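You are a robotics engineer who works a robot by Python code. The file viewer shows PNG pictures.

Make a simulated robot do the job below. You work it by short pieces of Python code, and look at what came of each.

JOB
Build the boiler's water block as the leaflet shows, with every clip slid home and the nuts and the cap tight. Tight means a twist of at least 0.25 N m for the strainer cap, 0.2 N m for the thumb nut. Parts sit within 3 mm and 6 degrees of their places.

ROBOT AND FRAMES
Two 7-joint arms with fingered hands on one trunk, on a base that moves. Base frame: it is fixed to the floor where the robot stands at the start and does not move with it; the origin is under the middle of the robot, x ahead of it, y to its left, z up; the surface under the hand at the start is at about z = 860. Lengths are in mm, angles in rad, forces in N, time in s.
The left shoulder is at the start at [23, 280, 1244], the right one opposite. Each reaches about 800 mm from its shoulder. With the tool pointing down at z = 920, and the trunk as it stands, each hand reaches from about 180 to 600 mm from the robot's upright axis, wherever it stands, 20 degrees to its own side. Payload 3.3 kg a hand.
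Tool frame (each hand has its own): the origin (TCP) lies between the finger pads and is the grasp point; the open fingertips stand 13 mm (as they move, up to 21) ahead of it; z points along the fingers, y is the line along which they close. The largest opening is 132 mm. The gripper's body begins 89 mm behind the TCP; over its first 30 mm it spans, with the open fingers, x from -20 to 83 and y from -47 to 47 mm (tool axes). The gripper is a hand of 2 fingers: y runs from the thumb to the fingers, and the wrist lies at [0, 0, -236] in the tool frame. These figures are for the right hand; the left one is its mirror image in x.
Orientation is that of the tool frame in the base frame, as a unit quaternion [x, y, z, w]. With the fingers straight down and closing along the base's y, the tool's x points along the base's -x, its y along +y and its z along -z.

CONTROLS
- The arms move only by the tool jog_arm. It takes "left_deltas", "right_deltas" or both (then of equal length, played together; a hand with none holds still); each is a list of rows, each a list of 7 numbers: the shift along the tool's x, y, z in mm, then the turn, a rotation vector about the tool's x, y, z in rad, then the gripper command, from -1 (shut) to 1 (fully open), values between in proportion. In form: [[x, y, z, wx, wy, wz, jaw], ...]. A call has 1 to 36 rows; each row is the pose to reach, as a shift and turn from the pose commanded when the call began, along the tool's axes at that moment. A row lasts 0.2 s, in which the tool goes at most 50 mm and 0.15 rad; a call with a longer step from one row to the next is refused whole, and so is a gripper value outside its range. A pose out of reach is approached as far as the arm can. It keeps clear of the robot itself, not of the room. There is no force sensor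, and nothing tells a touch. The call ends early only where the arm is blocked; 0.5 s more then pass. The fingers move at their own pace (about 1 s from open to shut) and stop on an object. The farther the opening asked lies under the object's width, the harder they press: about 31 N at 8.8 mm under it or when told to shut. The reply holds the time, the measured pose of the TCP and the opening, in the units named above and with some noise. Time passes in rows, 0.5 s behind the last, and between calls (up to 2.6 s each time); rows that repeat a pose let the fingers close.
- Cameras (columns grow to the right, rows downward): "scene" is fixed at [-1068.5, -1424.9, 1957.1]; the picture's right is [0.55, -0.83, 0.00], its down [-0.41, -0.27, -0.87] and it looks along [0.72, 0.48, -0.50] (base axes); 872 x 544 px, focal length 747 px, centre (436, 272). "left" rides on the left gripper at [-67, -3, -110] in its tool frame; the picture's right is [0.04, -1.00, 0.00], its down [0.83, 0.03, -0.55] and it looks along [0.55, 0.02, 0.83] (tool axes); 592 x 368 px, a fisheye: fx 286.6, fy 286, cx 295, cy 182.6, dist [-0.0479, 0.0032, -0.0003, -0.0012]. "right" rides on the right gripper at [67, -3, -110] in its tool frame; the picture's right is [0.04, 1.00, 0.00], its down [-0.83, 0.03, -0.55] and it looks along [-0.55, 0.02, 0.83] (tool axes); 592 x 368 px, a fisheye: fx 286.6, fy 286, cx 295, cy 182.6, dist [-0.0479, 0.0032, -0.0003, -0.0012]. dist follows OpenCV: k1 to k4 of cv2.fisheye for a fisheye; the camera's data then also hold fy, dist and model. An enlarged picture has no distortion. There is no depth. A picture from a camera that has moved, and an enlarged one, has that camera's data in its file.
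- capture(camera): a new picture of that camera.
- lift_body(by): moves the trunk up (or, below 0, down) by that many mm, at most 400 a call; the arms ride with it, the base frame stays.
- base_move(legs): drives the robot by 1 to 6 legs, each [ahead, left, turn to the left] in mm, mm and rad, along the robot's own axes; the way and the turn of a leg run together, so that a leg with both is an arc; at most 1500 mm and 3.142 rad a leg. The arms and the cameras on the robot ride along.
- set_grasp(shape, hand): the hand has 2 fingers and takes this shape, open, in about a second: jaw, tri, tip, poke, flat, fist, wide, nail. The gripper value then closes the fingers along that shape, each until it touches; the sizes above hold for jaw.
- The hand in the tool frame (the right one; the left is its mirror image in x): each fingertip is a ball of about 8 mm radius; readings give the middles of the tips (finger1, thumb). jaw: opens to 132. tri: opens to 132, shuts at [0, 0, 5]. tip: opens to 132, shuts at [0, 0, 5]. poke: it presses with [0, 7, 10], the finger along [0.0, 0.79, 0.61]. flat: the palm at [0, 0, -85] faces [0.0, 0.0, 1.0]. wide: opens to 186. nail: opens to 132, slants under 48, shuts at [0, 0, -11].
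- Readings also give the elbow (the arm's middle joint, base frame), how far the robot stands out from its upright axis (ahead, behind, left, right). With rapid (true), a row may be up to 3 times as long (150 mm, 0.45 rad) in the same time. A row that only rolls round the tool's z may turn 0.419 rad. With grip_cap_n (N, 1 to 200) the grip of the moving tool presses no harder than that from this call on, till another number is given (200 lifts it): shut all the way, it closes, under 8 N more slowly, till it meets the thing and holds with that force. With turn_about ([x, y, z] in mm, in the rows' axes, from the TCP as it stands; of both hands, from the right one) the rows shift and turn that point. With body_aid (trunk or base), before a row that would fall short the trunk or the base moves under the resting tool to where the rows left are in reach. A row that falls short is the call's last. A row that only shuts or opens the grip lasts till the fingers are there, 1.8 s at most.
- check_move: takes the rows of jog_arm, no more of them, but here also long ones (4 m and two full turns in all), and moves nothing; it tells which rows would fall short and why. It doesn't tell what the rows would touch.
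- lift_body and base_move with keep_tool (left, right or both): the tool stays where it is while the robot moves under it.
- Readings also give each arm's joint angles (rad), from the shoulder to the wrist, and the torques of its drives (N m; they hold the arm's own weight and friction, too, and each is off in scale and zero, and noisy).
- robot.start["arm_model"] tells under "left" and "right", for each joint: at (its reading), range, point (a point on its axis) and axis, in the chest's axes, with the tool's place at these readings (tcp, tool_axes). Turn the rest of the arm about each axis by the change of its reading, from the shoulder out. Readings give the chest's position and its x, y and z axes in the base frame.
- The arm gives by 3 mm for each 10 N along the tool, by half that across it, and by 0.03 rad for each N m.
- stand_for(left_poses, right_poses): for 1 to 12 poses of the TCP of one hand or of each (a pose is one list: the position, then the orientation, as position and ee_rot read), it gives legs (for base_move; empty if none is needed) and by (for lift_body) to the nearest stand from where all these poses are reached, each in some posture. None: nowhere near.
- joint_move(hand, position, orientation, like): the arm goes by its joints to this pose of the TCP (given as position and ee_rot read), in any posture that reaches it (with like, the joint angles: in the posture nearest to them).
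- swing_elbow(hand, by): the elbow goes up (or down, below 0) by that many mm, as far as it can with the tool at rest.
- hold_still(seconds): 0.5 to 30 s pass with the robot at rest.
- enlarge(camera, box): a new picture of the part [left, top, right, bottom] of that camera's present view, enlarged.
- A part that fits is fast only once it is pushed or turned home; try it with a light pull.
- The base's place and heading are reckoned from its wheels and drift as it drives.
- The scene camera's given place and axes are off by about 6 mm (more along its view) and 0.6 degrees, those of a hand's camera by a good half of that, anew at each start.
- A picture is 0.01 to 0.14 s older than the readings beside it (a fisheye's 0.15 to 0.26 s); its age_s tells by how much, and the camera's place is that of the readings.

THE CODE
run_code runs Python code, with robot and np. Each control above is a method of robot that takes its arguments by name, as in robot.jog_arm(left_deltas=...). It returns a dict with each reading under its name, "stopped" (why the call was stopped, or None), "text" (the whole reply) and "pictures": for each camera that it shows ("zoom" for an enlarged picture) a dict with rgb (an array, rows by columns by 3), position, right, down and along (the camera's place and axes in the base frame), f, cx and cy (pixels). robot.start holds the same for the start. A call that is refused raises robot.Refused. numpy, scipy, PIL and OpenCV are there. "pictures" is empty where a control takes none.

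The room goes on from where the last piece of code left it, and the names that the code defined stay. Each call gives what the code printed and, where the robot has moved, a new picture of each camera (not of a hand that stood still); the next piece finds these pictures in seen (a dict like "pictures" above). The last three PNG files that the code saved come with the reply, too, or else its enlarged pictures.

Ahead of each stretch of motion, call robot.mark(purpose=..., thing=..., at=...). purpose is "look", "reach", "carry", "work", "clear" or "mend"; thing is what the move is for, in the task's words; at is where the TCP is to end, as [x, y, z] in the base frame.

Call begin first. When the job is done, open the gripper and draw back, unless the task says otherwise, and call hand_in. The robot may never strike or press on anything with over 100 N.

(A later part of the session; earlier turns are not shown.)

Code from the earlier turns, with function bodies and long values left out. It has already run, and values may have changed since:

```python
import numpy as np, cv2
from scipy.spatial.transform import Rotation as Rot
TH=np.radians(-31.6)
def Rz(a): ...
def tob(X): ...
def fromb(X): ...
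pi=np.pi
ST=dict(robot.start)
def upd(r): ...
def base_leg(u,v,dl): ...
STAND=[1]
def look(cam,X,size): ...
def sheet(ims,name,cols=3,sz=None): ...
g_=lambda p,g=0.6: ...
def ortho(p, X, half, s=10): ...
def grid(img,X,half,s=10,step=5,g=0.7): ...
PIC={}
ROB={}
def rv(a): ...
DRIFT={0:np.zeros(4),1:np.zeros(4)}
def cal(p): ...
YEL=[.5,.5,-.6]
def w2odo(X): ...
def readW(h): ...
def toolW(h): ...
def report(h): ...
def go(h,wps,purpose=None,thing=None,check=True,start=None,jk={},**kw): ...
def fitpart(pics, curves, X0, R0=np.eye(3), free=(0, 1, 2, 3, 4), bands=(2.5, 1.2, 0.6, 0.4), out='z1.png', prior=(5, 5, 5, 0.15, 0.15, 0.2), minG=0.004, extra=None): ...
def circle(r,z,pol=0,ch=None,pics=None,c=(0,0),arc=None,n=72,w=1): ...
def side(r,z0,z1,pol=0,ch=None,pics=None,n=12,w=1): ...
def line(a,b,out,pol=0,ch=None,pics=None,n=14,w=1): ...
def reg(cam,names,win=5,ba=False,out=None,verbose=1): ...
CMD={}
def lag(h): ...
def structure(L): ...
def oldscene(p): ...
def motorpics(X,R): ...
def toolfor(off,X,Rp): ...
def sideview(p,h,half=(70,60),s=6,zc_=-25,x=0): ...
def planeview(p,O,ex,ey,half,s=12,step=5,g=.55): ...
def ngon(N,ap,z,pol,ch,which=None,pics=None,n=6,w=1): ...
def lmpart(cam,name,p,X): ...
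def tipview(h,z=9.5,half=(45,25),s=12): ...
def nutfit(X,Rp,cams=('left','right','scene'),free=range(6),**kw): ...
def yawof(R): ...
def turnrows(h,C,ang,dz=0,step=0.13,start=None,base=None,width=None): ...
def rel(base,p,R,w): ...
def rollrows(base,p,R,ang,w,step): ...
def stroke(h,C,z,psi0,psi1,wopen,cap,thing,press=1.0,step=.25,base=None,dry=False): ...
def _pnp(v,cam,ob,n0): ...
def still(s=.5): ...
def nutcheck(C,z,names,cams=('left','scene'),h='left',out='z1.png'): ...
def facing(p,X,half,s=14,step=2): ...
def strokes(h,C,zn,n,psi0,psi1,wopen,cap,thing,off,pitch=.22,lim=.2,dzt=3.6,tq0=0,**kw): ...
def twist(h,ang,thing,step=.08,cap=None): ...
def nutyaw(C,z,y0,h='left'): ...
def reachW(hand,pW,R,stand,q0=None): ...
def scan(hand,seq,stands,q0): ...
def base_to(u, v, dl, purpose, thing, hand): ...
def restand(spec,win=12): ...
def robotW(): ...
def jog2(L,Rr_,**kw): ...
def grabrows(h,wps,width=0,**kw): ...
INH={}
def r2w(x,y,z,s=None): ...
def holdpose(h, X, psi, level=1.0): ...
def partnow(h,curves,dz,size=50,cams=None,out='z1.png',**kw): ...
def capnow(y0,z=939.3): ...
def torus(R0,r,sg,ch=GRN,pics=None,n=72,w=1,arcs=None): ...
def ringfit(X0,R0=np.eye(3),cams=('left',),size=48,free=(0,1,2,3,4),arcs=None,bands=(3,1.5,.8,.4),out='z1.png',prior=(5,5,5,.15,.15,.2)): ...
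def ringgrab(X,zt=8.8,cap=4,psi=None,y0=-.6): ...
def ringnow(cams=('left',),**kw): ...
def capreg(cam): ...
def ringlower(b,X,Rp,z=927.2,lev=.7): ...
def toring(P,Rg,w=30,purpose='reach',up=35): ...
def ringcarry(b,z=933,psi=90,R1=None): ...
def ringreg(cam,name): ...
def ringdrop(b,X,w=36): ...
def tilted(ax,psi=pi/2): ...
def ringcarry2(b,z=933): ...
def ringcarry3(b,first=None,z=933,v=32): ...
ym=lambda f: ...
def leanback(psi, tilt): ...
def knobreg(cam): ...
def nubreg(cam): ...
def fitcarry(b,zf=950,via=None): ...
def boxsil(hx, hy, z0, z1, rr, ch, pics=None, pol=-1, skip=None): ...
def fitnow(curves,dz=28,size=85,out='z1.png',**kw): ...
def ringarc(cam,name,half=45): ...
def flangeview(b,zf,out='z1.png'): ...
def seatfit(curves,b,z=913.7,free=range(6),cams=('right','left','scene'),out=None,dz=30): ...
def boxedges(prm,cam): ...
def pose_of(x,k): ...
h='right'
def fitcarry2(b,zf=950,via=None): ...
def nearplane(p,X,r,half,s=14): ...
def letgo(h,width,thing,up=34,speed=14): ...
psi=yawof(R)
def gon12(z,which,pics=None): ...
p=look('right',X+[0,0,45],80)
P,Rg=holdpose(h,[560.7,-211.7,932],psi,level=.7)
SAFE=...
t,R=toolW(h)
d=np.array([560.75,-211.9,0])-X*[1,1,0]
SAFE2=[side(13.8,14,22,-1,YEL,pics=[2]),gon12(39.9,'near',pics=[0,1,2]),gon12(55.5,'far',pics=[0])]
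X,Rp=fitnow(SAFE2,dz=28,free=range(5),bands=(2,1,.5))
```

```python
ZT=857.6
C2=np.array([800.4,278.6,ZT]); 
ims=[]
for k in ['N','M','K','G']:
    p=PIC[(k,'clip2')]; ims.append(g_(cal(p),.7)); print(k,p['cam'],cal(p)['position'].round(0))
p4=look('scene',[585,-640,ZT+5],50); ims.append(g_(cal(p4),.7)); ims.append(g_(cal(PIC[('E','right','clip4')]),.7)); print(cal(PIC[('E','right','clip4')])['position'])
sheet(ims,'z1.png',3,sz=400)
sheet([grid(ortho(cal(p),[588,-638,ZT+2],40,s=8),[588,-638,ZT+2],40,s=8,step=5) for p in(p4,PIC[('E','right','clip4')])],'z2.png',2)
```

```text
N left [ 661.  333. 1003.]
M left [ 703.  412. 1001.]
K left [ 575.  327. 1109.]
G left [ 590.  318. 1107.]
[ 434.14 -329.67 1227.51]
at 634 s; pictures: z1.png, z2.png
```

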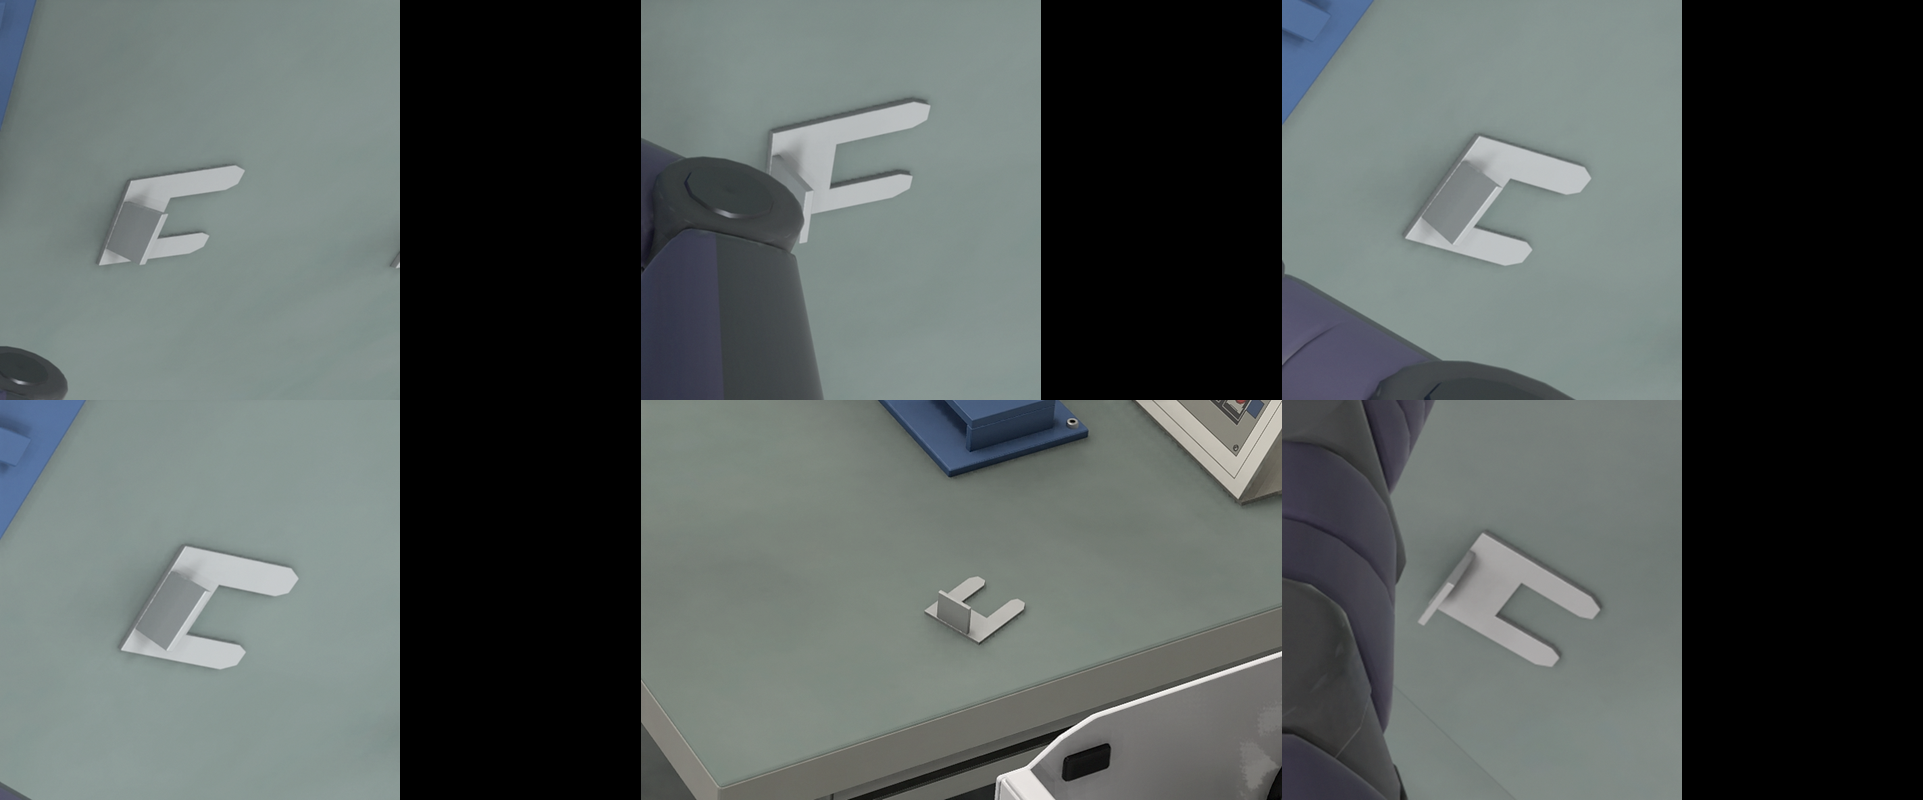

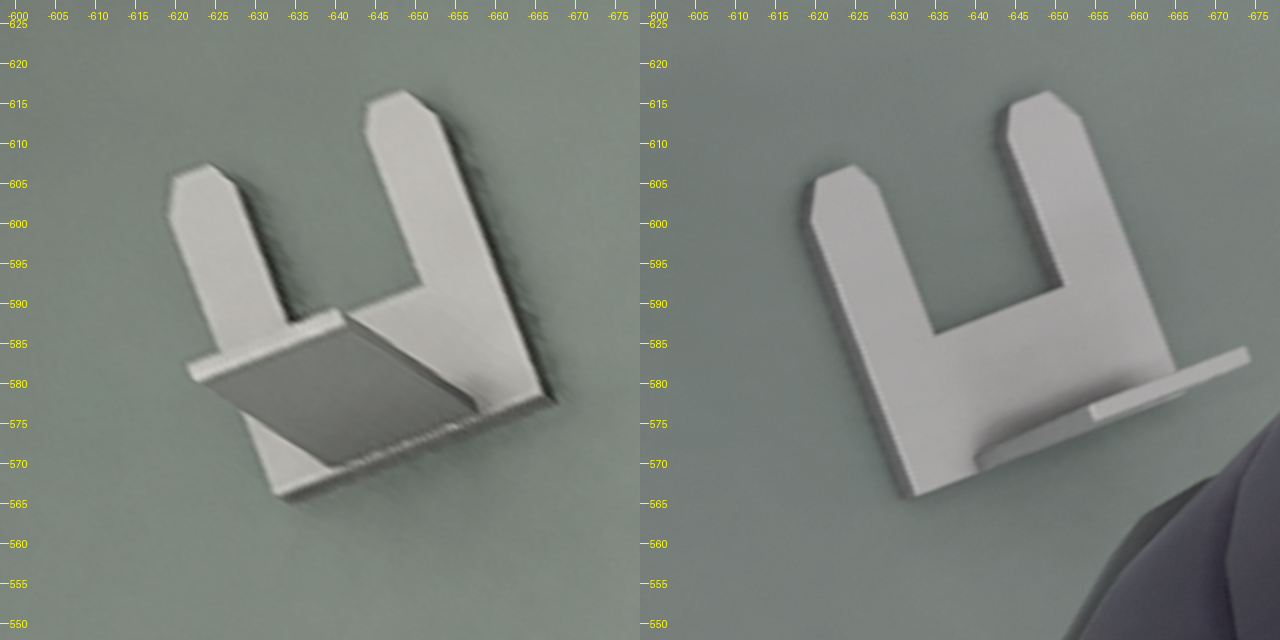

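```python
def clipmodel(ch='rgb',pol=0,pics=None,back=True,tab=True,front=True,inner=True):
    C=[]; L=lambda a,b,o,n=10:C.append(line(a,b,o,pol,ch,pics,n))
    for s in(1,-1):
        L([3,17.9*s,0],[37,17.9*s,0],[0,s,0],16)
        if inner: L([21,8.6*s,0],[38,8.6*s,0],[0,-s,0])
        if front:
            L([41.5,10.9*s,0],[41.5,15.4*s,0],[1,0,0],4); L([37.3,17.9*s,0],[41.5,15.4*s,0],[.5,.86*s,0],4); L([37.6,8.6*s,0],[41.5,10.9*s,0],[.5,-.86*s,0],4)
        if back: L([0,11*s,0],[0,17.9*s,0],[-1,0,0],5)
    if tab: L([2.2,-10,16],[2.2,10,16],[1,0,0]); L([.2,-10,16],[.2,10,16],[-1,0,0])
    return C
CL=clipmodel(ch=None,pol=-1)
CP={}
X,Rc=fitpart([p4,PIC[('E','right','clip4')]],CL,[572.6,-649.4,ZT+2],Rz(.368),free=(0,1,2,5),bands=(1.5,1,.5),out='z1.png'); CP[4]=(X,np.arctan2(Rc[1,0],Rc[0,0]))
X,Rc=fitpart([PIC[(k,'clip2')] for k in 'NKG'],CL,[800.4,278.6,ZT+2],Rz(.11),free=(0,1,2,5),bands=(2,1,.5),out='z2.png'); CP[2]=(X,np.arctan2(Rc[1,0],Rc[0,0]))
ims=[]
for nm,c,ks in(('clip1',[780,128],['K','G']),('clip3',[950,267],['M','K'])):
    for k in ks: ims.append(grid(ortho(cal(PIC[(k,nm)]),[*c,ZT+2],40,s=6),[*c,ZT+2],40,s=6,step=5))
sheet(ims,'z3.png',4)
```

```text
part at [ 572.26 -649.2   859.73] axis [   0.    0. 1000.] yaw 0.364 sd [0.04 0.07 0.04 2.32] n 204 med res 0.26
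part at [800.82 278.65 859.63] axis [   0.    0. 1000.] yaw 0.109 sd [0.17 0.06 0.16 1.72] n 305 med res 0.54
at 634 s; pictures: z1.png, z2.png, z3.png
```

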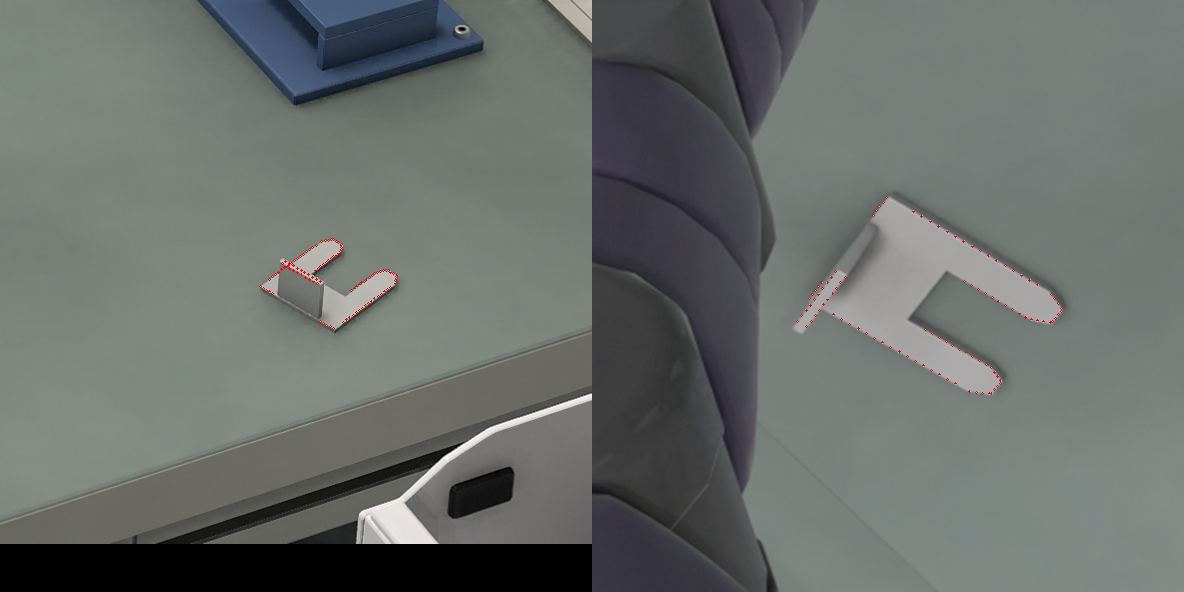

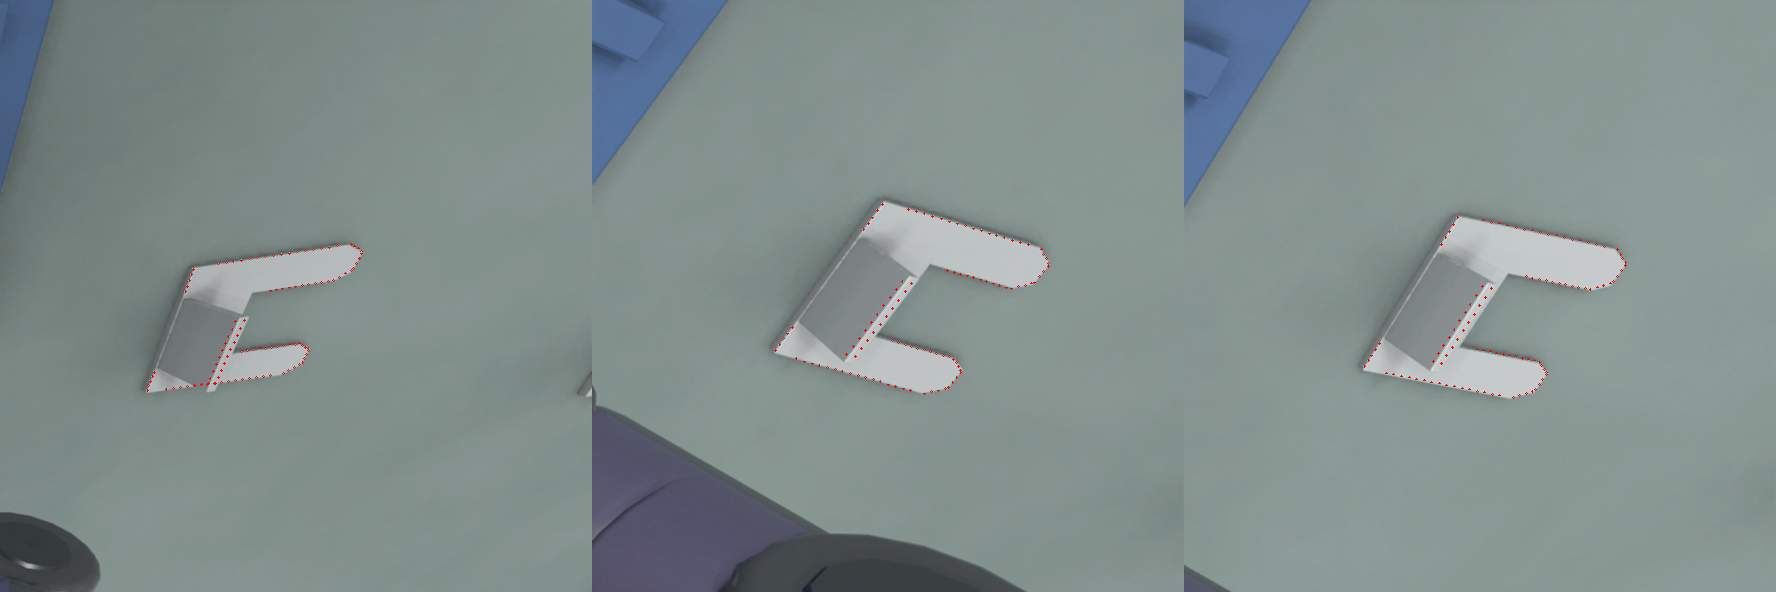

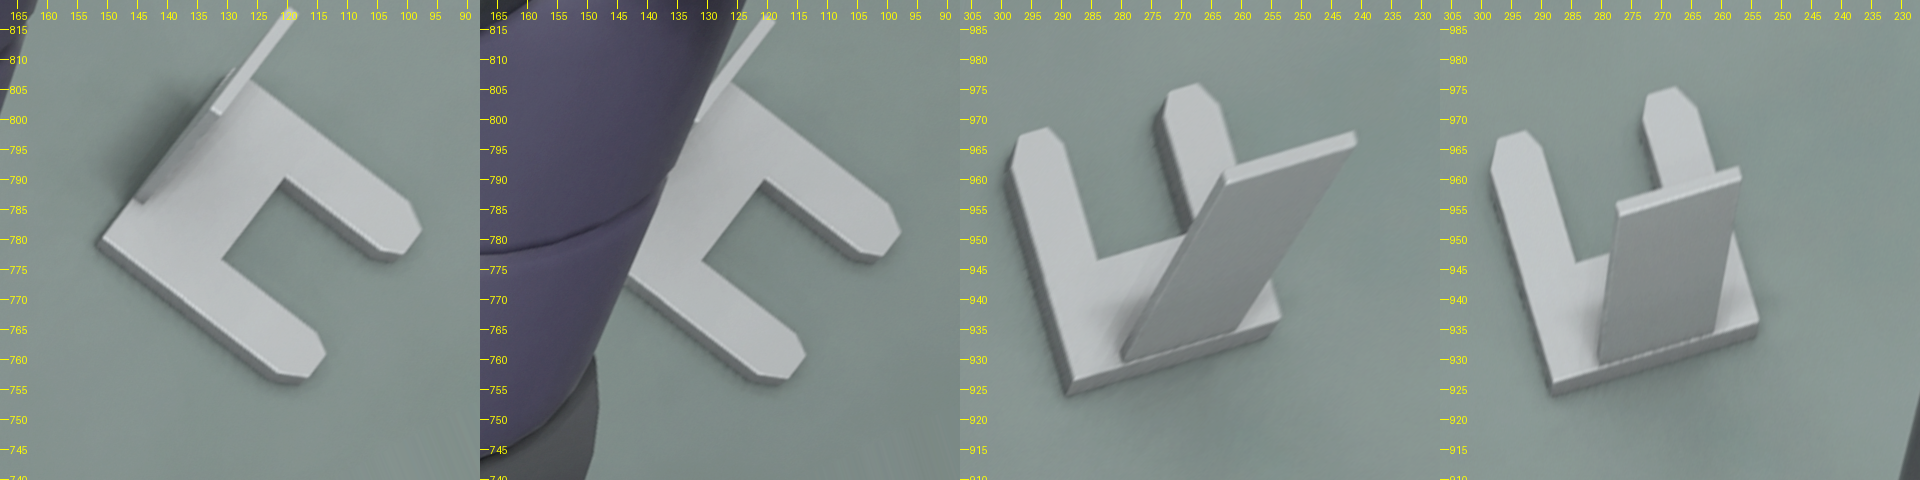

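```python
X,Rc=fitpart([PIC[('K','clip1')]],CL,[794.3,140,ZT+2.05],Rz(-2.224),free=(0,1,5),bands=(1.5,1,.5),out=None); CP[1]=(X,np.arctan2(Rc[1,0],Rc[0,0]))
X,Rc=fitpart([PIC[(k,'clip3')] for k in 'MK'],CL,[931.7,271,ZT+2.05],Rz(.295),free=(0,1,5),bands=(1.5,1,.5),out=None); CP[3]=(X,np.arctan2(Rc[1,0],Rc[0,0]))
TILT=np.radians(15)
def gripR(h,phi,th=None):
    th=TILT if th is None else th
    return tilted([-np.cos(phi)*np.sin(th),-np.sin(phi)*np.sin(th),np.cos(th)],phi+(pi if h=='left' else 0))
def gripP(h,X,phi,th=None,hz=12):
    R=gripR(h,phi,th); return np.array(X,float)+Rz(phi)@[1.2,0,hz]-6*R[:,2],R
print(robotW(), ST['chest position'])
print([ (j['range']) for j in robot.start['arm_model']['left']['joints']] if 'joints' in robot.start['arm_model']['left'] else robot.start['arm_model']['left'].keys())
print([k for k in ST.keys()])
```

```text
part at [794.57 140.12 859.65] axis [   0.    0. 1000.] yaw -2.227 sd [0.06 0.05 2.24] n 106 med res 0.27
part at [931.59 270.97 859.65] axis [   0.    0. 1000.] yaw 0.285 sd [0.06 0.08 2.76] n 182 med res 0.56
(np.float64(253.09964135310304), np.float64(-78.39365037513129), np.float64(0.015318139869879427), 46.40000000000009) [179.0, -204.2, 1289.4]
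dict_keys(['at', 'range', 'point', 'axis', 'slides', 'tcp', 'tool_axes'])
['stopped', 'text', 't', 'left_position', 'left_ee_rot', 'left_width', 'left_shape', 'left_fingertips', 'left_joint angles', 'left_joint torques', 'left_elbow', 'right_position', 'right_ee_rot', 'right_width', 'right_shape', 'right_fingertips', 'right_joint angles', 'right_joint torques', 'right_elbow', 'trunk travel left (down, up)', 'robot x, y, heading', 'stands out', 'chest position', 'chest axes', 'pictures', 'arm_model', "left joints allow a turn about the tool's z of", "right joints allow a turn about the tool's z of"]
at 634 s; pictures: none, as the robot has not moved
```

```python
print(np.round(robot.start['arm_model']['left']['range'],2).tolist()); print(np.round(robot.start['arm_model']['right']['range'],2).tolist())
ZP=919.6
SV={1:-50.04,2:-104.04,3:-158.04,4:-212.04}
qR=ST['right_joint angles']; qL=ST['left_joint angles']; print(qL,qR)
def seqfor(h,c,b):
    X,phi=CP[c]; P,R=gripP(h,X,phi); P0,R0_=gripP(h,[500,SV[b],ZP],0); P1,_=gripP(h,[534.5,SV[b],ZP],0)
    return [('c%dup'%c,P+[0,0,60],R),('c%d'%c,P,R),('c%dup'%c,P+[0,0,170],R),('b%dup'%b,P0+[0,0,110],R0_),('b%d0'%b,P0,R0_),('b%d1'%b,P1,R0_)]
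scan('right',seqfor('right',4,4),[(253,-78.4,.015,46),(253,-78.4,.015,0),(200,-150,0,46)],qR)
print()
for st in [(253,-78.4,.015,46),(270,-30,-.55,46),(250,-60,-.5,46),(230,-30,-.5,46),(230,-30,-.7,46),(250,20,-.7,46)]:
    for c,b in((1,3),(2,2),(3,1)): scan('left',seqfor('left',c,b),[st],qL)
    print()
```

```text
[[-1.15, 2.97], [-0.4, 2.57], [-2.57, 2.57], [0.03, 2.51], [-1.47, 1.47], [-2.01, 2.01], [-3.0, 3.0]]
[[-1.15, 2.97], [-0.4, 2.57], [-2.57, 2.57], [0.03, 2.51], [-1.47, 1.47], [-2.01, 2.01], [-3.0, 3.0]]
[1.906, -0.033, -2.36, 0.974, -1.016, 0.819, -1.349] [1.845, 0.237, -1.955, 2.077, -1.166, 0.072, 0.515]
(253, -78.4, 0.015, 46) c4up:0(e1.59 w-1.08 r-0.3) c4:0(e1.52 w-0.74 r-0.3) c4up:0(e1.64 w-1.40 r-0.3) b4up:24(e2.46 w-0.15 r2.3) b40:0(e2.42 w-0.65 r2.4) b41:0(e2.32 w-0.61 r2.3)
(253, -78.4, 0.015, 0) c4up:0(e1.61 w-1.31 r-0.3) c4:0(e1.58 w-1.01 r-0.3) c4up:0(e1.63 w-1.41 r-0.2) b4up:113(e2.46 w-1.32 r1.9) b40:139(e2.46 w-0.97 r1.7) b41:123(e2.46 w-0.99 r1.7)
(200, -150, 0, 46) c4up:0(e1.68 w-0.97 r-0.0) c4:0(e1.59 w-0.72 r-0.0) c4up:0(e1.72 w-1.37 r0.0) b4up:0(e2.15 w-1.01 r2.2) b40:0(e2.04 w-0.94 r2.2) b41:0(e1.93 w-0.90 r2.0)

(253, -78.4, 0.015, 46) c1up:47(e0.46 w-0.87 r-1.4) c1:58(e0.39 w-0.77 r-1.4) c1up:48(e0.60 w-1.02 r-1.5) b3up:58(e1.80 w-1.42 r2.1) b30:67(e1.69 w-1.42 r2.0) b31:54(e1.56 w-1.42 r1.9)
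(253, -78.4, 0.015, 46) c2up:0(e0.95 w-1.13 r0.6) c2:0(e0.81 w-1.00 r0.5) c2up:0(e0.98 w-1.37 r0.6) b2up:10(e1.92 w-1.42 r2.3) b20:25(e1.83 w-1.42 r2.2) b21:9(e1.69 w-1.42 r2.0)
(253, -78.4, 0.015, 46) c3up:85(e0.35 w-0.70 r1.0) c3:99(e0.35 w-0.59 r1.1) c3up:79(e0.35 w-0.89 r0.9) b1up:0(e2.15 w-1.40 r2.4) b10:0(e2.03 w-1.30 r2.3) b11:0(e1.94 w-1.25 r2.2)

(270, -30, -0.55, 46) c1up:0(e1.57 w-1.02 r-1.2) c1:0(e1.47 w-0.85 r-1.2) c1up:0(e1.62 w-1.32 r-1.2) b3up:0(e1.86 w-1.42 r2.7) b30:19(e1.78 w-1.42 r2.7) b31:0(e1.73 w-1.41 r2.6)
(270, -30, -0.55, 46) c2up:0(e1.99 w-1.21 r1.1) c2:0(e1.89 w-0.90 r1.0) c2up:0(e2.09 w-1.42 r1.2) b2up:227(e2.46 w-1.18 r2.4) b20:263(e2.46 w-0.86 r2.2) b21:239(e2.46 w-0.89 r2.2)
(270, -30, -0.55, 46) c3up:390(e2.46 w-1.42 r-3.0) c3:405(e2.31 w-1.42 r-3.0) c3up:401(e2.46 w-1.42 r-3.0) b1up:35(e2.46 w-1.42 r-3.0) b10:35(e2.41 w-1.42 r-3.0) b11:52(e2.42 w-1.42 r-3.0)

(250, -60, -0.5, 46) c1up:0(e1.38 w-1.00 r-1.3) c1:0(e1.27 w-0.85 r-1.3) c1up:0(e1.42 w-1.29 r-1.3) b3up:0(e2.03 w-0.89 r2.8) b30:0(e1.86 w-1.38 r2.7) b31:0(e1.83 w-1.35 r2.6)
(250, -60, -0.5, 46) c2up:0(e1.81 w-1.15 r0.9) c2:0(e1.72 w-0.87 r0.9) c2up:18(e1.83 w-1.42 r1.0) b2up:0(e2.28 w-0.78 r3.0) b20:0(e2.15 w-1.15 r2.9) b21:0(e2.12 w-1.11 r2.8)
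(250, -60, -0.5, 46) c3up:429(e2.46 w-1.42 r-3.0) c3:449(e2.21 w-1.42 r-3.0) c3up:437(e2.46 w-1.42 r-3.0) b1up:64(e2.46 w-1.41 r-3.0) b10:35(e2.46 w-1.42 r-3.0) b11:59(e2.46 w-1.42 r-3.0)

(230, -30, -0.5, 46) c1up:0(e1.24 w-0.98 r-1.3) c1:0(e1.12 w-0.84 r-1.3) c1up:0(e1.28 w-1.24 r-1.3) b3up:0(e1.80 w-1.35 r2.6) b30:0(e1.67 w-1.39 r2.5) b31:0(e1.64 w-1.35 r2.4)
(230, -30, -0.5, 46) c2up:0(e1.75 w-1.14 r1.0) c2:0(e1.65 w-0.90 r0.9) c2up:0(e1.82 w-1.40 r1.0) b2up:0(e2.14 w-0.67 r2.8) b20:0(e2.00 w-1.07 r2.8) b21:0(e1.97 w-1.04 r2.7)
(230, -30, -0.5, 46) c3up:432(e2.46 w-1.42 r-3.0) c3:452(e2.19 w-1.42 r-3.0) c3up:437(e2.46 w-1.42 r-3.0) b1up:80(e2.46 w-1.42 r-3.0) b10:69(e2.44 w-1.42 r-3.0) b11:91(e2.45 w-1.42 r-3.0)

(230, -30, -0.7, 46) c1up:0(e1.51 w-1.09 r-1.3) c1:0(e1.42 w-0.85 r-1.2) c1up:0(e1.55 w-1.40 r-1.3) b3up:0(e2.07 w-0.71 r2.9) b30:0(e1.94 w-0.99 r2.9) b31:0(e1.93 w-0.96 r2.8)
(230, -30, -0.7, 46) c2up:349(e2.46 w-1.42 r-3.0) c2:346(e2.46 w-1.42 r-3.0) c2up:383(e2.46 w-1.42 r-3.0) b2up:56(e2.46 w-1.42 r-3.0) b20:54(e2.32 w-1.21 r-3.0) b21:74(e2.35 w-1.12 r-3.0)
(230, -30, -0.7, 46) c3up:420(e2.46 w-1.42 r-3.0) c3:418(e1.94 w-1.42 r-3.0) c3up:435(e2.46 w-1.42 r-3.0) b1up:46(e2.46 w-1.35 r-3.0) b10:16(e2.45 w-1.42 r-3.0) b11:39(e2.46 w-1.42 r-3.0)

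(250, 20, -0.7, 46) c1up:0(e1.63 w-1.04 r-1.1) c1:0(e1.54 w-0.84 r-1.1) c1up:0(e1.68 w-1.39 r-1.1) b3up:0(e1.78 w-1.09 r2.8) b30:0(e1.60 w-1.42 r2.6) b31:0(e1.60 w-1.39 r2.6)
(250, 20, -0.7, 46) c2up:296(e2.46 w-1.42 r-3.0) c2:293(e2.46 w-1.42 r-3.0) c2up:333(e2.46 w-1.42 r-3.0) b2up:79(e2.29 w-0.80 r-3.0) b20:86(e2.22 w-1.42 r-3.0) b21:101(e2.25 w-1.28 r-3.0)
(250, 20, -0.7, 46) c3up:373(e2.46 w-1.42 r-3.0) c3:385(e2.13 w-1.42 r-3.0) c3up:388(e2.46 w-1.42 r-3.0) b1up:41(e2.44 w-1.42 r-3.0) b10:40(e2.30 w-1.29 r-3.0) b11:59(e2.34 w-1.16 r-3.0)
at 634 s; pictures: none, as the robot has not moved
```

```python
print(ST['stands out'], ST['trunk travel left (down, up)'])
def poseB(P,R):
    dr=DRIFT[STAND[0]]; Rb=Rz(TH)@rv([0,0,-dr[2]])@R
    return [float(x) for x in w2odo(P)]+[float(x) for x in Rot.from_matrix(Rb).as_quat()]
LP=[];RP=[]
for c in(1,2,3): LP.append(poseB(*gripP('left',*CP[c])))
for b in(1,2,3):
    for u in(500,534.5): LP.append(poseB(*gripP('left',[u,SV[b],ZP],0)))
LP.append(poseB(*gripP('left',[490,SV[1],ZP+70],0)))
RP=[poseB(*gripP('right',*CP[4]))]+[poseB(*gripP('right',[u,SV[4],z],0)) for u,z in((500,ZP),(534.5,ZP),(500,ZP+30))]
r=robot.stand_for(left_poses=LP,right_poses=RP); print(r['text'])
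r=robot.stand_for(left_poses=LP); print(r['text'])
r=robot.stand_for(right_poses=RP); print(r['text'])
```

```text
[575.0, 307.0, 342.0, 390.0] [-570.0, 191.0]
legs: None
by: None
legs: [[-75.0, 225.0, 0.0], [0.0, 0.0, -1.047]]
by: -100.0
legs: []
by: 0.0
at 634 s; pictures: scene
```

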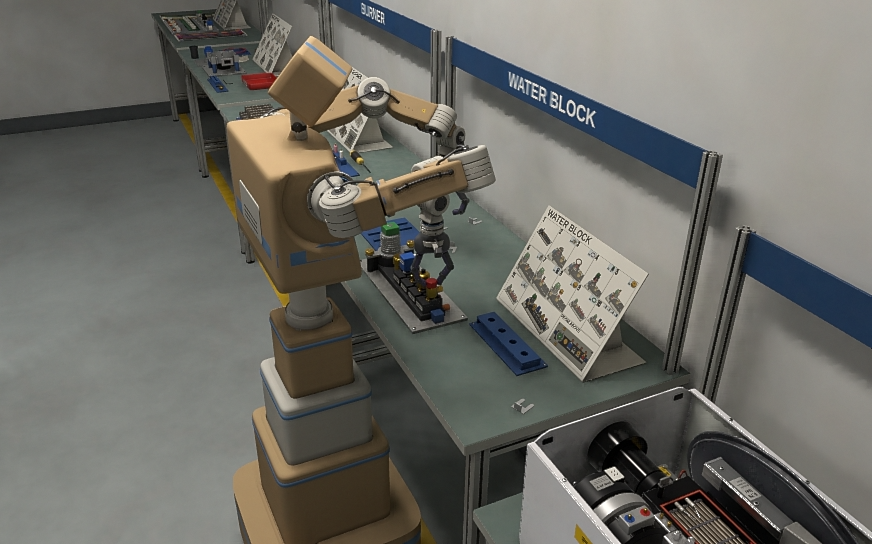

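```python
def chk(h,poses,base=None):
    base=base or toolW(h); rows=[rel(base,p,R,30) for p,R in poses]
    return robot.check_move(**{h+'_deltas':rows})['text']
t,R=toolW('right')
P4,R4=gripP('right',*CP[4]); print(P4)
g=lambda u,z:gripP('right',[u,SV[4],z],0)
print(chk('right',[(t+[0,0,40],R),(np.array([565,-330,1005]),gripR('right',.8)),(P4+[0,0,50],R4),(P4,R4),(P4+[0,0,40],R4),(np.array([520,-400,965]),gripR('right',.2)),g(497,ZP+22),g(497,ZP),g(534.5,ZP),g(534.5,ZP+30),g(500,ZP+30)]))
```

```text
[ 571.93 -649.33  877.52]
right hand would fall short: row 6, 7, 8, 9, 10, 11 (row 6: joint 4 at its end (1 is at the shoulder); short by 42.0 mm and 0.035 rad; another posture of the arm reaches the last pose; with body_aid the robot looks for a place from which the rows are in reach)
right fingertips at the last pose, as now bent (base frame): [[322.0, -427.0, 961.0], [302.0, -460.0, 961.0]]
at 634 s; pictures: scene
```

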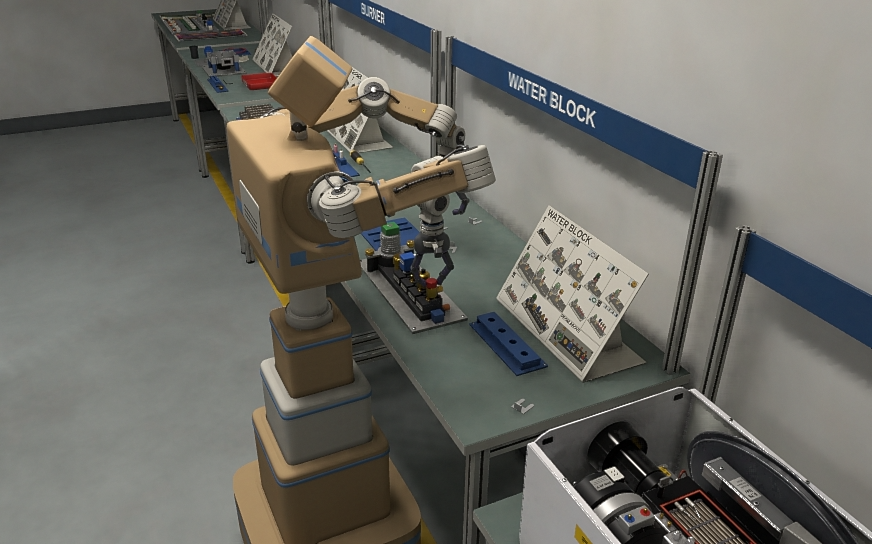

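```python
import re
def emul(stand,h,poses,other=None,short=True):
    u0,v0,d0,_=robotW(); u,v,dl=stand[:3]; dz=stand[3] if len(stand)>3 else 0; Q=Rz(d0-dl)
    T=lambda p,R:(Q@(np.array(p,float)-[u,v,0])+[u0,v0,-dz],Q@R)
    base=readW(h); rows=[rel(base,*T(p,R),30) for p,R in poses]; kw={h+'_deltas':rows}
    o='right' if h=='left' else 'left'; ob=readW(o)
    pp=np.array([u0,v0,0])+Rz(d0)@([420,-400,1030] if o=='right' else [430,330,1030]); r_=rel(ob,pp,ob[1],30)
    kw[o+'_deltas']=[r_]*len(rows)
    tx=robot.check_move(**kw)['text']; l=[x for x in tx.split('\n') if 'fall short' in x]
    return 'OK' if not l else ' '.join(l)[:170]
def pathL(c,b,th=None,flip=0):
    X,phi=CP[c]; P,R=gripP('left',X,phi,th); g=lambda u,z:gripP('left',[u,SV[b],z],0,th)
    return [(P+[0,0,140],R),(P,R),(P+[0,0,120],R),(np.array([650,SV[b]+10,1020]),gripR('left',phi*.3,th)),g(520,1010),g(498,ZP+30),g(498,ZP),g(535,ZP),g(520,ZP+75)]
def pathR(th=None):
    P4,R4=gripP('right',*CP[4],th); g=lambda u,z:gripP('right',[u,SV[4],z],0,th)
    return [(np.array([580,-400,1005]),gripR('right',.8,th)),(P4+[0,0,50],R4),(P4,R4),(P4+[0,0,50],R4),(np.array([550,-400,965]),gripR('right',.2,th)),g(497,ZP+22),g(497,ZP),g(535,ZP),g(535,ZP+30)]
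for st in [(230,-30,-.5),(230,0,-.4),(210,-30,-.6),(250,-60,-.5)]:
    print(st); print('  R',emul(st,'right',pathR()))
    for c,b in((1,3),(2,2),(3,1)): print('  L',c,b,emul(st,'left',pathL(c,b)))
```

```text
(230, -30, -0.5)
  R right hand would fall short: row 2, 3, 4 (row 2: joint 3 at its end (1 is at the shoulder); short by 30.0 mm and 0.052 rad; another posture of the arm reaches the last po
  L 1 3 left hand would fall short: row 6, 7 (row 6: the arm would meet the robot's body; short by 52.0 mm and 0.0 rad; another posture of the arm reaches the last pose; with bod
  L 2 2 OK
  L 3 1 left hand would fall short: row 1, 2, 3, 4 (row 1: joint 3, 7 at its end (1 is at the shoulder); short by 254.0 mm and 1.71 rad; another posture of the arm reaches the la
(230, 0, -0.4)
  R right hand would fall short: row 2, 3, 4 (row 2: joint 3 at its end (1 is at the shoulder); short by 19.0 mm and 0.035 rad; another posture of the arm reaches the last po
  L 1 3 left hand would fall short: row 5, 6, 7, 8, 9 (row 5: the arm would meet the robot's body; short by 44.0 mm and 0.227 rad; no clear posture reaches the last pose from her
  L 2 2 left hand would fall short: row 5, 6, 7, 9 (row 5: the arm would meet the robot's body; short by 9.0 mm and 0.0 rad; another posture of the arm reaches the last pose; wit
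  L 3 1 OK
(210, -30, -0.6)
  R right hand would fall short: row 2, 3, 4, 5 (row 2: joint 3 at its end (1 is at the shoulder); short by 121.0 mm and 0.192 rad; another posture of the arm reaches the las
  L 1 3 OK
  L 2 2 left hand would fall short: row 1, 2, 3, 4 (row 1: joint 3, 7 at its end (1 is at the shoulder); short by 228.0 mm and 1.501 rad; another posture of the arm reaches the l
  L 3 1 left hand would fall short: row 1, 2, 3, 4 (row 1: joint 3, 7 at its end (1 is at the shoulder); short by 280.0 mm and 1.623 rad; another posture of the arm reaches the l
(250, -60, -0.5)
  R OK
  L 1 3 left hand would fall short: row 6, 7 (row 6: the arm would meet the robot's body; short by 42.0 mm and 0.0 rad; another posture of the arm reaches the last pose; with bod
  L 2 2 left hand would fall short: row 6 (row 6: the arm would meet the robot's body; short by 10.0 mm and 0.0 rad; another posture of the arm reaches the last pose; with body_a
  L 3 1 left hand would fall short: row 1, 2, 3, 4, 5, 6, 7, 9 (row 1: joint 3, 7 at its end (1 is at the shoulder); short by 257.0 mm and 1.658 rad; the last pose is in reach wi
at 634 s; pictures: scene
```

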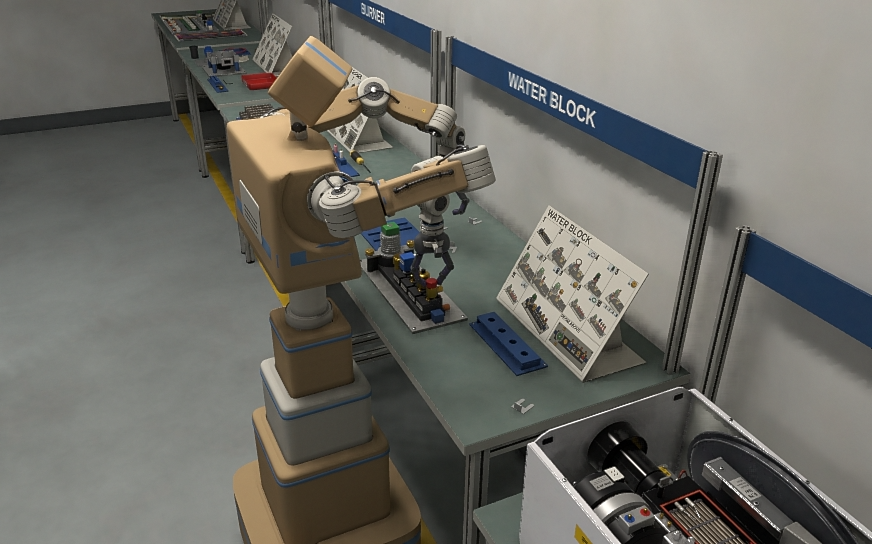

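```python
import time
def pathL2(c,b,th=None):
    p=pathL(c,b,th)
    return ([(np.array([720,150,1030]),gripR('left',-1.4,th))] if c!=1 else [])+p
def short(s):
    if s=='OK': return 'OK'
    m=re.search(r'row ([\d, ]+) \(row \d+: ([^;(]+).*?short by ([\d.]+) mm',s); return '%s/%s/%s'%(m.group(1).replace(' ',''),m.group(2).strip().replace("the arm would meet the robot's ",'').replace(' at its end',''),m.group(3)) if m else s[:40]
t0=time.time(); RES={}
for dl in(-.35,-.5,-.65):
    for u in(230,200,170):
        for v in(-90,-50,-10):
            st=(u,v,dl); o=[short(emul(st,'right',pathR()))]+[short(emul(st,'left',pathL2(c,b))) for c,b in((1,3),(2,2),(3,1))]; RES[st]=o; print(st,o)
        if time.time()-t0>200: break
print(time.time()-t0)
```

```text
(230, -90, -0.35) ['OK', '6,7/body/18.0', 'OK', '3,4,7/joint 3/46.0']
(230, -50, -0.35) ['OK', '5,6,7,8,9/body/16.0', 'OK', '3/joint 3/30.0']
(230, -10, -0.35) ['OK', '5,6,7,8,9/body/52.0', '6,7,8,10/body/8.0', '3/joint 3/23.0']
(200, -90, -0.35) ['OK', '2/joint 3/22.0', 'OK', '2,3,4/joint 3/31.0']
(200, -50, -0.35) ['OK', '6,7/body/52.0', 'OK', '2,3,4/joint 3/26.0']
(200, -10, -0.35) ['2,3,4/joint 3/23.0', '2,5,6,7,8,9/joint 3/13.0', 'OK', '2,3,4/joint 3/25.0']
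(170, -90, -0.35) ['OK', '1,2,3,4/joint 3/73.0', 'OK', '2,3,4,5,6,7,8,9,10/joint 3/63.0']
(170, -50, -0.35) ['2,3,4/joint 3/17.0', '1,2,3/joint 3/63.0', 'OK', '2,3,4,5/joint 3/57.0']
(170, -10, -0.35) ['2,3,4,5/joint 3/66.0', '1,2,3,5,6,7,8,9/joint 3/69.0', 'OK', '2,3,4,5/joint 3/56.0']
(230, -90, -0.5) ['OK', 'OK', '2,5,6,7,8,9,10/joint 5/33.0', '2,3,4,5,6,7,8,9,10/joint 3, 7/129.0']
(230, -50, -0.5) ['2,3,4/joint 3/7.0', '6,7/body/11.0', 'OK', '2,3,4,5/joint 3, 7/123.0']
(230, -10, -0.5) ['2,3,4/joint 3/54.0', '5,6,7,8,9/body/9.0', 'OK', '2,3,4,5/joint 3, 7/118.0']
(200, -90, -0.5) ['3/joint 3/51.0', 'OK', 'OK', '2,3,4,5,6,7,8,10/joint 3, 5/151.0']
(200, -50, -0.5) ['2,3,4/joint 3/51.0', 'OK', 'OK', '2,3,4,5/joint 3, 5/145.0']
(200, -10, -0.5) ['2,3,4,5/joint 3/100.0', '6,7/body/19.0', 'OK', '2,3,4,5/joint 3, 5/145.0']
(170, -90, -0.5) ['2,3,4,8,9/joint 3/60.0', '1/joint 3/7.0', 'OK', '2,3,4,5/joint 3, 5/179.0']
(170, -50, -0.5) ['2,3,4,5/joint 3/109.0', 'OK', 'OK', '2,3,4,5/joint 3/174.0']
(170, -10, -0.5) ['2,3,4,5/joint 3/160.0', 'OK', 'OK', '2,3,4,5/joint 3/173.0']
(230, -90, -0.65) ['2,3,4,6,7,8,9/joint 3/43.0', 'OK', '1,2,3,4,5,6,7,8,9,10/joint 5/67.0', '1,2,3,4,5,6,7,8,9,10/joint 5/67.0']
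(230, -50, -0.65) ['2,3,4,5/joint 3/90.0', 'OK', '2,3,4,5,6,7,8,9,10/joint 2, 7/58.0', '2,3,4,5,6,7,8,9,10/joint 2, 7/90.0']
(230, -10, -0.65) ['2,3,4,5/joint 3/141.0', 'OK', '2,3,4,5/joint 3, 5, 7/64.0', '2,3,4,5,6,7,8/joint 3, 7/113.0']
(200, -90, -0.65) ['2,3,4,5,6,7,8,9/joint 3/100.0', 'OK', '1,2,3,4,5,7,8/joint 5/54.0', '1,2,3,4,5,6,7,8,9,10/joint 5/54.0']
(200, -50, -0.65) ['2,3,4,5/joint 3/152.0', 'OK', '1,2,3,4,5/joint 5/16.0', '1,2,3,4,5,6,7,8,10/joint 5/16.0']
(200, -10, -0.65) ['2,3,4,5/joint 3/206.0', 'OK', '2,3,4,5/joint 3, 7/68.0', '2,3,4,5,6/joint 3, 7/122.0']
(170, -90, -0.65) ['2,3,4,5,6,7,8,9/joint 3/192.0', 'OK', '1,2,3,4,5/joint 3, 5/32.0', '1,2,3,4,5,6,7,8,9,10/joint 3, 5/32.0']
(170, -50, -0.65) ['2,3,4,5,8,9/joint 3/250.0', 'OK', '2,3,4,5/joint 3, 5, 7/76.0', '2,3,4,5,6/joint 3, 5/152.0']
(170, -10, -0.65) ['1,2,3,4,5/joint 3/15.0', 'OK', '2,3,4,5/joint 3, 7/73.0', '2,3,4,5,6/joint 3, 5/144.0']
132.53466057777405
at 634 s; pictures: scene
```

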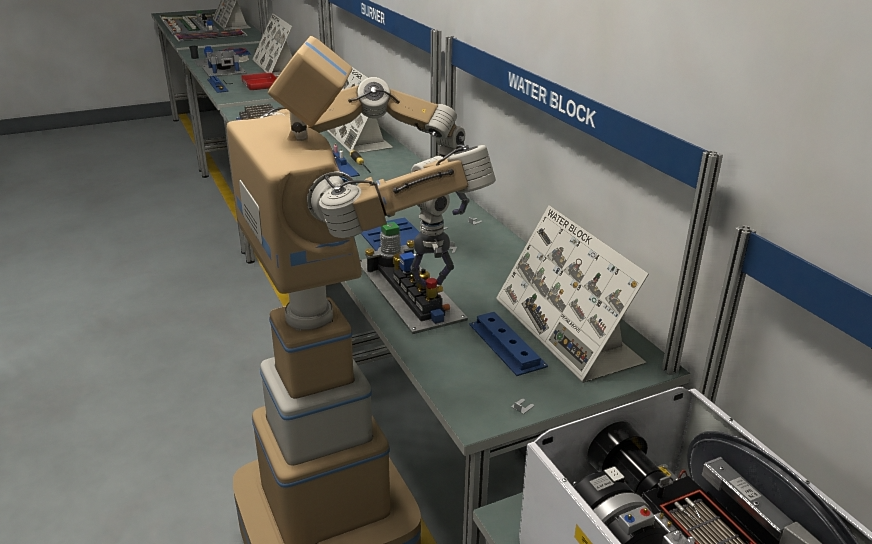

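```python
th=np.radians(12)
t,R=toolW('right'); P4,R4=gripP('right',*CP[4],th); g=lambda u,z:gripP('right',[u,SV[4],z],0,th)
for via in([([560,-430,950],.2),([520,-290,958],0)],[([570,-420,935],.2),([510,-290,950],0)]):
    print(chk('right',[(t+[0,0,40],R),(np.array([600,-380,990]),gripR('right',.9,th*.5)),(P4+[0,0,50],R4),(P4,R4),(P4+[0,0,40],R4)]+[(np.array(p),gripR('right',a,th)) for p,a in via]+[g(497,ZP+12),g(497,ZP),g(535,ZP),g(535,ZP+30),g(520,ZP+30)]))
```

```text
right hand would fall short: row 7 (row 7: joint 3, 4 at its end (1 is at the shoulder); short by 36.0 mm and 0.052 rad; another posture of the arm reaches the last pose; with body_aid the robot looks for a place from which the rows are in reach)
right fingertips at the last pose, as now bent (base frame): [[339.0, -438.0, 961.0], [319.0, -471.0, 961.0]]
right hand would fall short: row 7 (row 7: joint 3, 4 at its end (1 is at the shoulder); short by 36.0 mm and 0.052 rad; another posture of the arm reaches the last pose; with body_aid the robot looks for a place from which the rows are in reach)
right fingertips at the last pose, as now bent (base frame): [[339.0, -438.0, 961.0], [319.0, -471.0, 961.0]]
at 634 s; pictures: scene
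```

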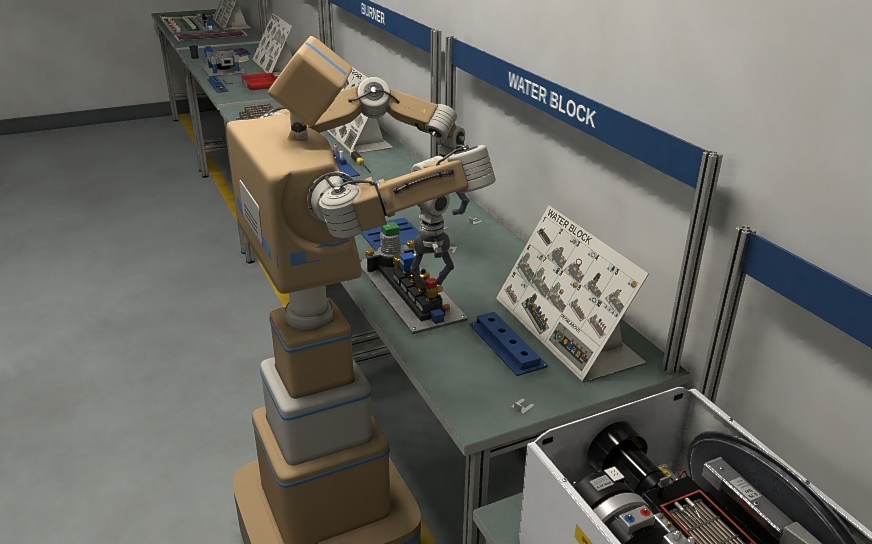

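```python
def pathL(c,b,th=None):
    X,phi=CP[c]; P,R=gripP('left',X,phi,th); g=lambda u,z:gripP('left',[u,SV[b],z],0,th)
    pre=[] if c==1 else [(np.array([700,100,1020]),gripR('left',-1.2,th)),(np.array([720,150,1000]),gripR('left',-.2,th))]
    return pre+[(P+[0,0,40],R),(P,R),(P+[0,0,50],R),(np.array([650,SV[b]+10,1010]),gripR('left',phi*.3,th)),g(520,992),g(498,ZP+50),g(498,ZP),g(535,ZP),g(520,ZP+75)]
th12=np.radians(12)
t0=time.time()
for st in [(225,-95,-.45),(210,-95,-.45),(240,-95,-.45),(225,-115,-.42),(225,-75,-.47),(210,-115,-.40)]:
    print(st,[short(emul(st,'right',pathR(th12))),short(emul(st,'left',pathL(1,3,th12))),short(emul(st,'left',pathL(2,2)))])
for st in [(230,0,-.4),(215,0,-.45),(230,-20,-.42),(215,20,-.45),(245,-30,-.42),(200,20,-.5)]:
    print(st,[short(emul(st,'left',pathL(2,2))),short(emul(st,'left',pathL(3,1)))])
print(time.time()-t0)
```

```text
(225, -95, -0.45) ['OK', 'OK', 'OK']
(210, -95, -0.45) ['OK', 'OK', 'OK']
(240, -95, -0.45) ['OK', 'OK', '8/body/10.0']
(225, -115, -0.42) ['OK', 'OK', 'OK']
(225, -75, -0.47) ['3/joint 3/8.0', 'OK', 'OK']
(210, -115, -0.4) ['OK', 'OK', 'OK']
(230, 0, -0.4) ['7,8,9/body/11.0', 'OK']
(215, 0, -0.45) ['OK', '3,4,5,6/joint 3/126.0']
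(230, -20, -0.42) ['8,9/body/10.0', 'OK']
(215, 20, -0.45) ['8,9/body/21.0', '3,4,5,6/joint 3/127.0']
(245, -30, -0.42) ['8,9/body/21.0', '8/body/9.0']
(200, 20, -0.5) ['OK', '3,4,5,6/joint 3/128.0']
28.78493642807007
at 634 s; pictures: scene
```

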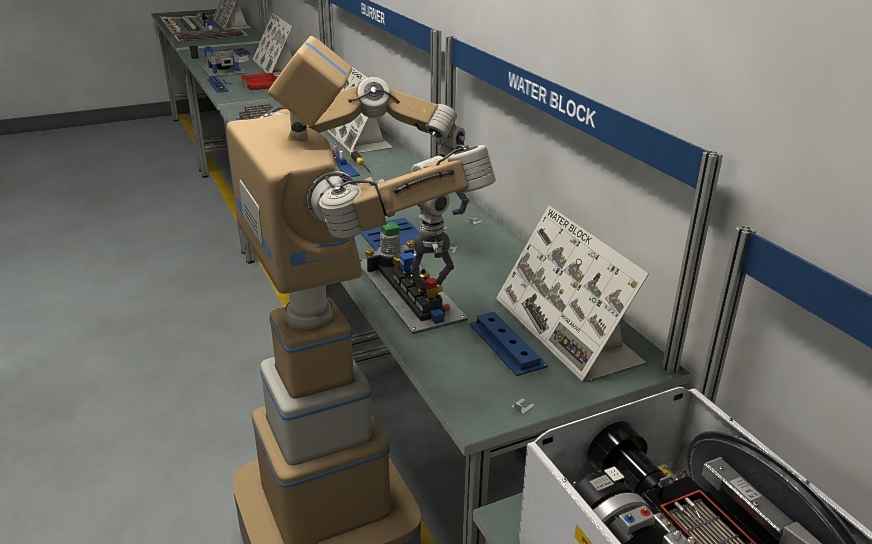

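```python
letgo('right',44,'safety valve',up=36)
def base_to(u,v,dl,purpose,thing,hand,keep=None):
    dr=DRIFT[STAND[0]]; P=tob(w2odo([u,v,0])); leg=base_leg(P[0],P[1],dl-dr[2])
    x,y,hh=ST['robot x, y, heading']; loc=Rz(-hh)@(np.array(ST[hand+'_position'])-[x,y,0])
    at=Rz(TH+dl-dr[2])@loc+fromb([P[0],P[1],0]) if keep!=hand else ST[hand+'_position']
    robot.mark(purpose=purpose,thing=thing,at=[float(a_) for a_ in at])
    o0=ROB[STAND[0]]; r=upd(robot.base_move(legs=[leg],**({} if keep is None else dict(keep_tool=keep)))); print('stopped',r['stopped']); still()
    o1=tob(ST['robot x, y, heading'][:2]+[0]); s=STAND[0]+1; ROB[s]=o1
    w=rv([0,0,dr[2]])@(o1-o0)+o0+[dr[0],dr[1],0]-o1; DRIFT[s]=np.array([w[0],w[1],dr[2],0.]); STAND[0]=s; CMD.clear()
    print('leg',np.round(leg,3),'robot at',o1+w,'heading',ST['robot x, y, heading'][2]-TH+dr[2],'chest',ST['chest position'][2]); report('left'); report('right')
base_to(218,-104,-.43,'reach','clip','right',keep='left')
restand({'left':['sFL','tS2','sFR','rS1'],'right':['sNR','sFR','rS1']}); print(robotW())
```

```text
right at [ 559.86 -212.03 1007.2 ] yaw 1.311 z axis [   -4.     5. -1000.] width 43.8 tips [[-0.9, 29.4, 5.4], [-0.4, -30.8, 5.3]] q [1.927, 0.26, -1.89, 2.112, -1.203, 0.171, 0.539] tq [11.69, 0.73, 4.12, -1.31, -0.09, 0.04, -0.04] t 635.8
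stopped None
leg [-29.32 -32.55  -0.45] robot at [ 218.18 -106.25    0.  ] heading -0.44468186013012057 chest 1288.9
left at [ 738.53   66.51 1016.6 ] yaw 0.707 z axis [ -96.  -75. -993.] width 47.6 tips [[-0.2, 30.4, -10.7], [-0.3, -31.9, -10.6]] q [2.107, 0.808, -2.337, 1.637, -1.141, 0.443, -1.22] tq [11.68, -3.81, 5.15, -2.2, 0.1, 0.01, 0.0] t 640.8
right at [ 434.71 -359.2  1007.5 ] yaw 0.850 z axis [   -1.     2. -1000.] width 43.8 tips [[-0.9, 29.4, 5.4], [-0.4, -30.8, 5.3]] q [1.925, 0.26, -1.892, 2.107, -1.203, 0.173, 0.536] tq [12.05, 0.47, 4.36, -0.98, -0.04, -0.02, 0.07] t 640.8
left sFL [ 2.62 -4.6 ] r2.37 q0.00  | left tS2 [ 3.11 -5.57] r1.66 q0.00  | left sFR [-1.94 -4.77] r2.16 q0.05  | left rS1 [-2.43 -5.1 ] r1.39 q0.06  | right sNR [-1.44 -2.17] r2.33 q0.00  | right sFR [-1.18 -3.59] r2.29 q0.04  | right rS1 [-1.51 -3.73] r1.54 q0.03  | 
drift [ 0.65 -2.88 22.44  0.  ] rms 0.14
pnp left [ 0.18  0.33 -0.2   0.26  0.54  0.36] {'sFL': 0.4, 'tS2': 0.4, 'sFR': 0.3, 'rS1': 0.3}
pnp right [-0.02 -0.15 -0.25 -0.28  0.57 -0.63] {'sNR': 0.1, 'sFR': 0.1, 'rS1': 0.1}
(np.float64(218.17176250667995), np.float64(-106.4580098435692), np.float64(-0.43403586648599624), 45.90000000000009)
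at 641 s; pictures: scene, right, left, z1.png
```

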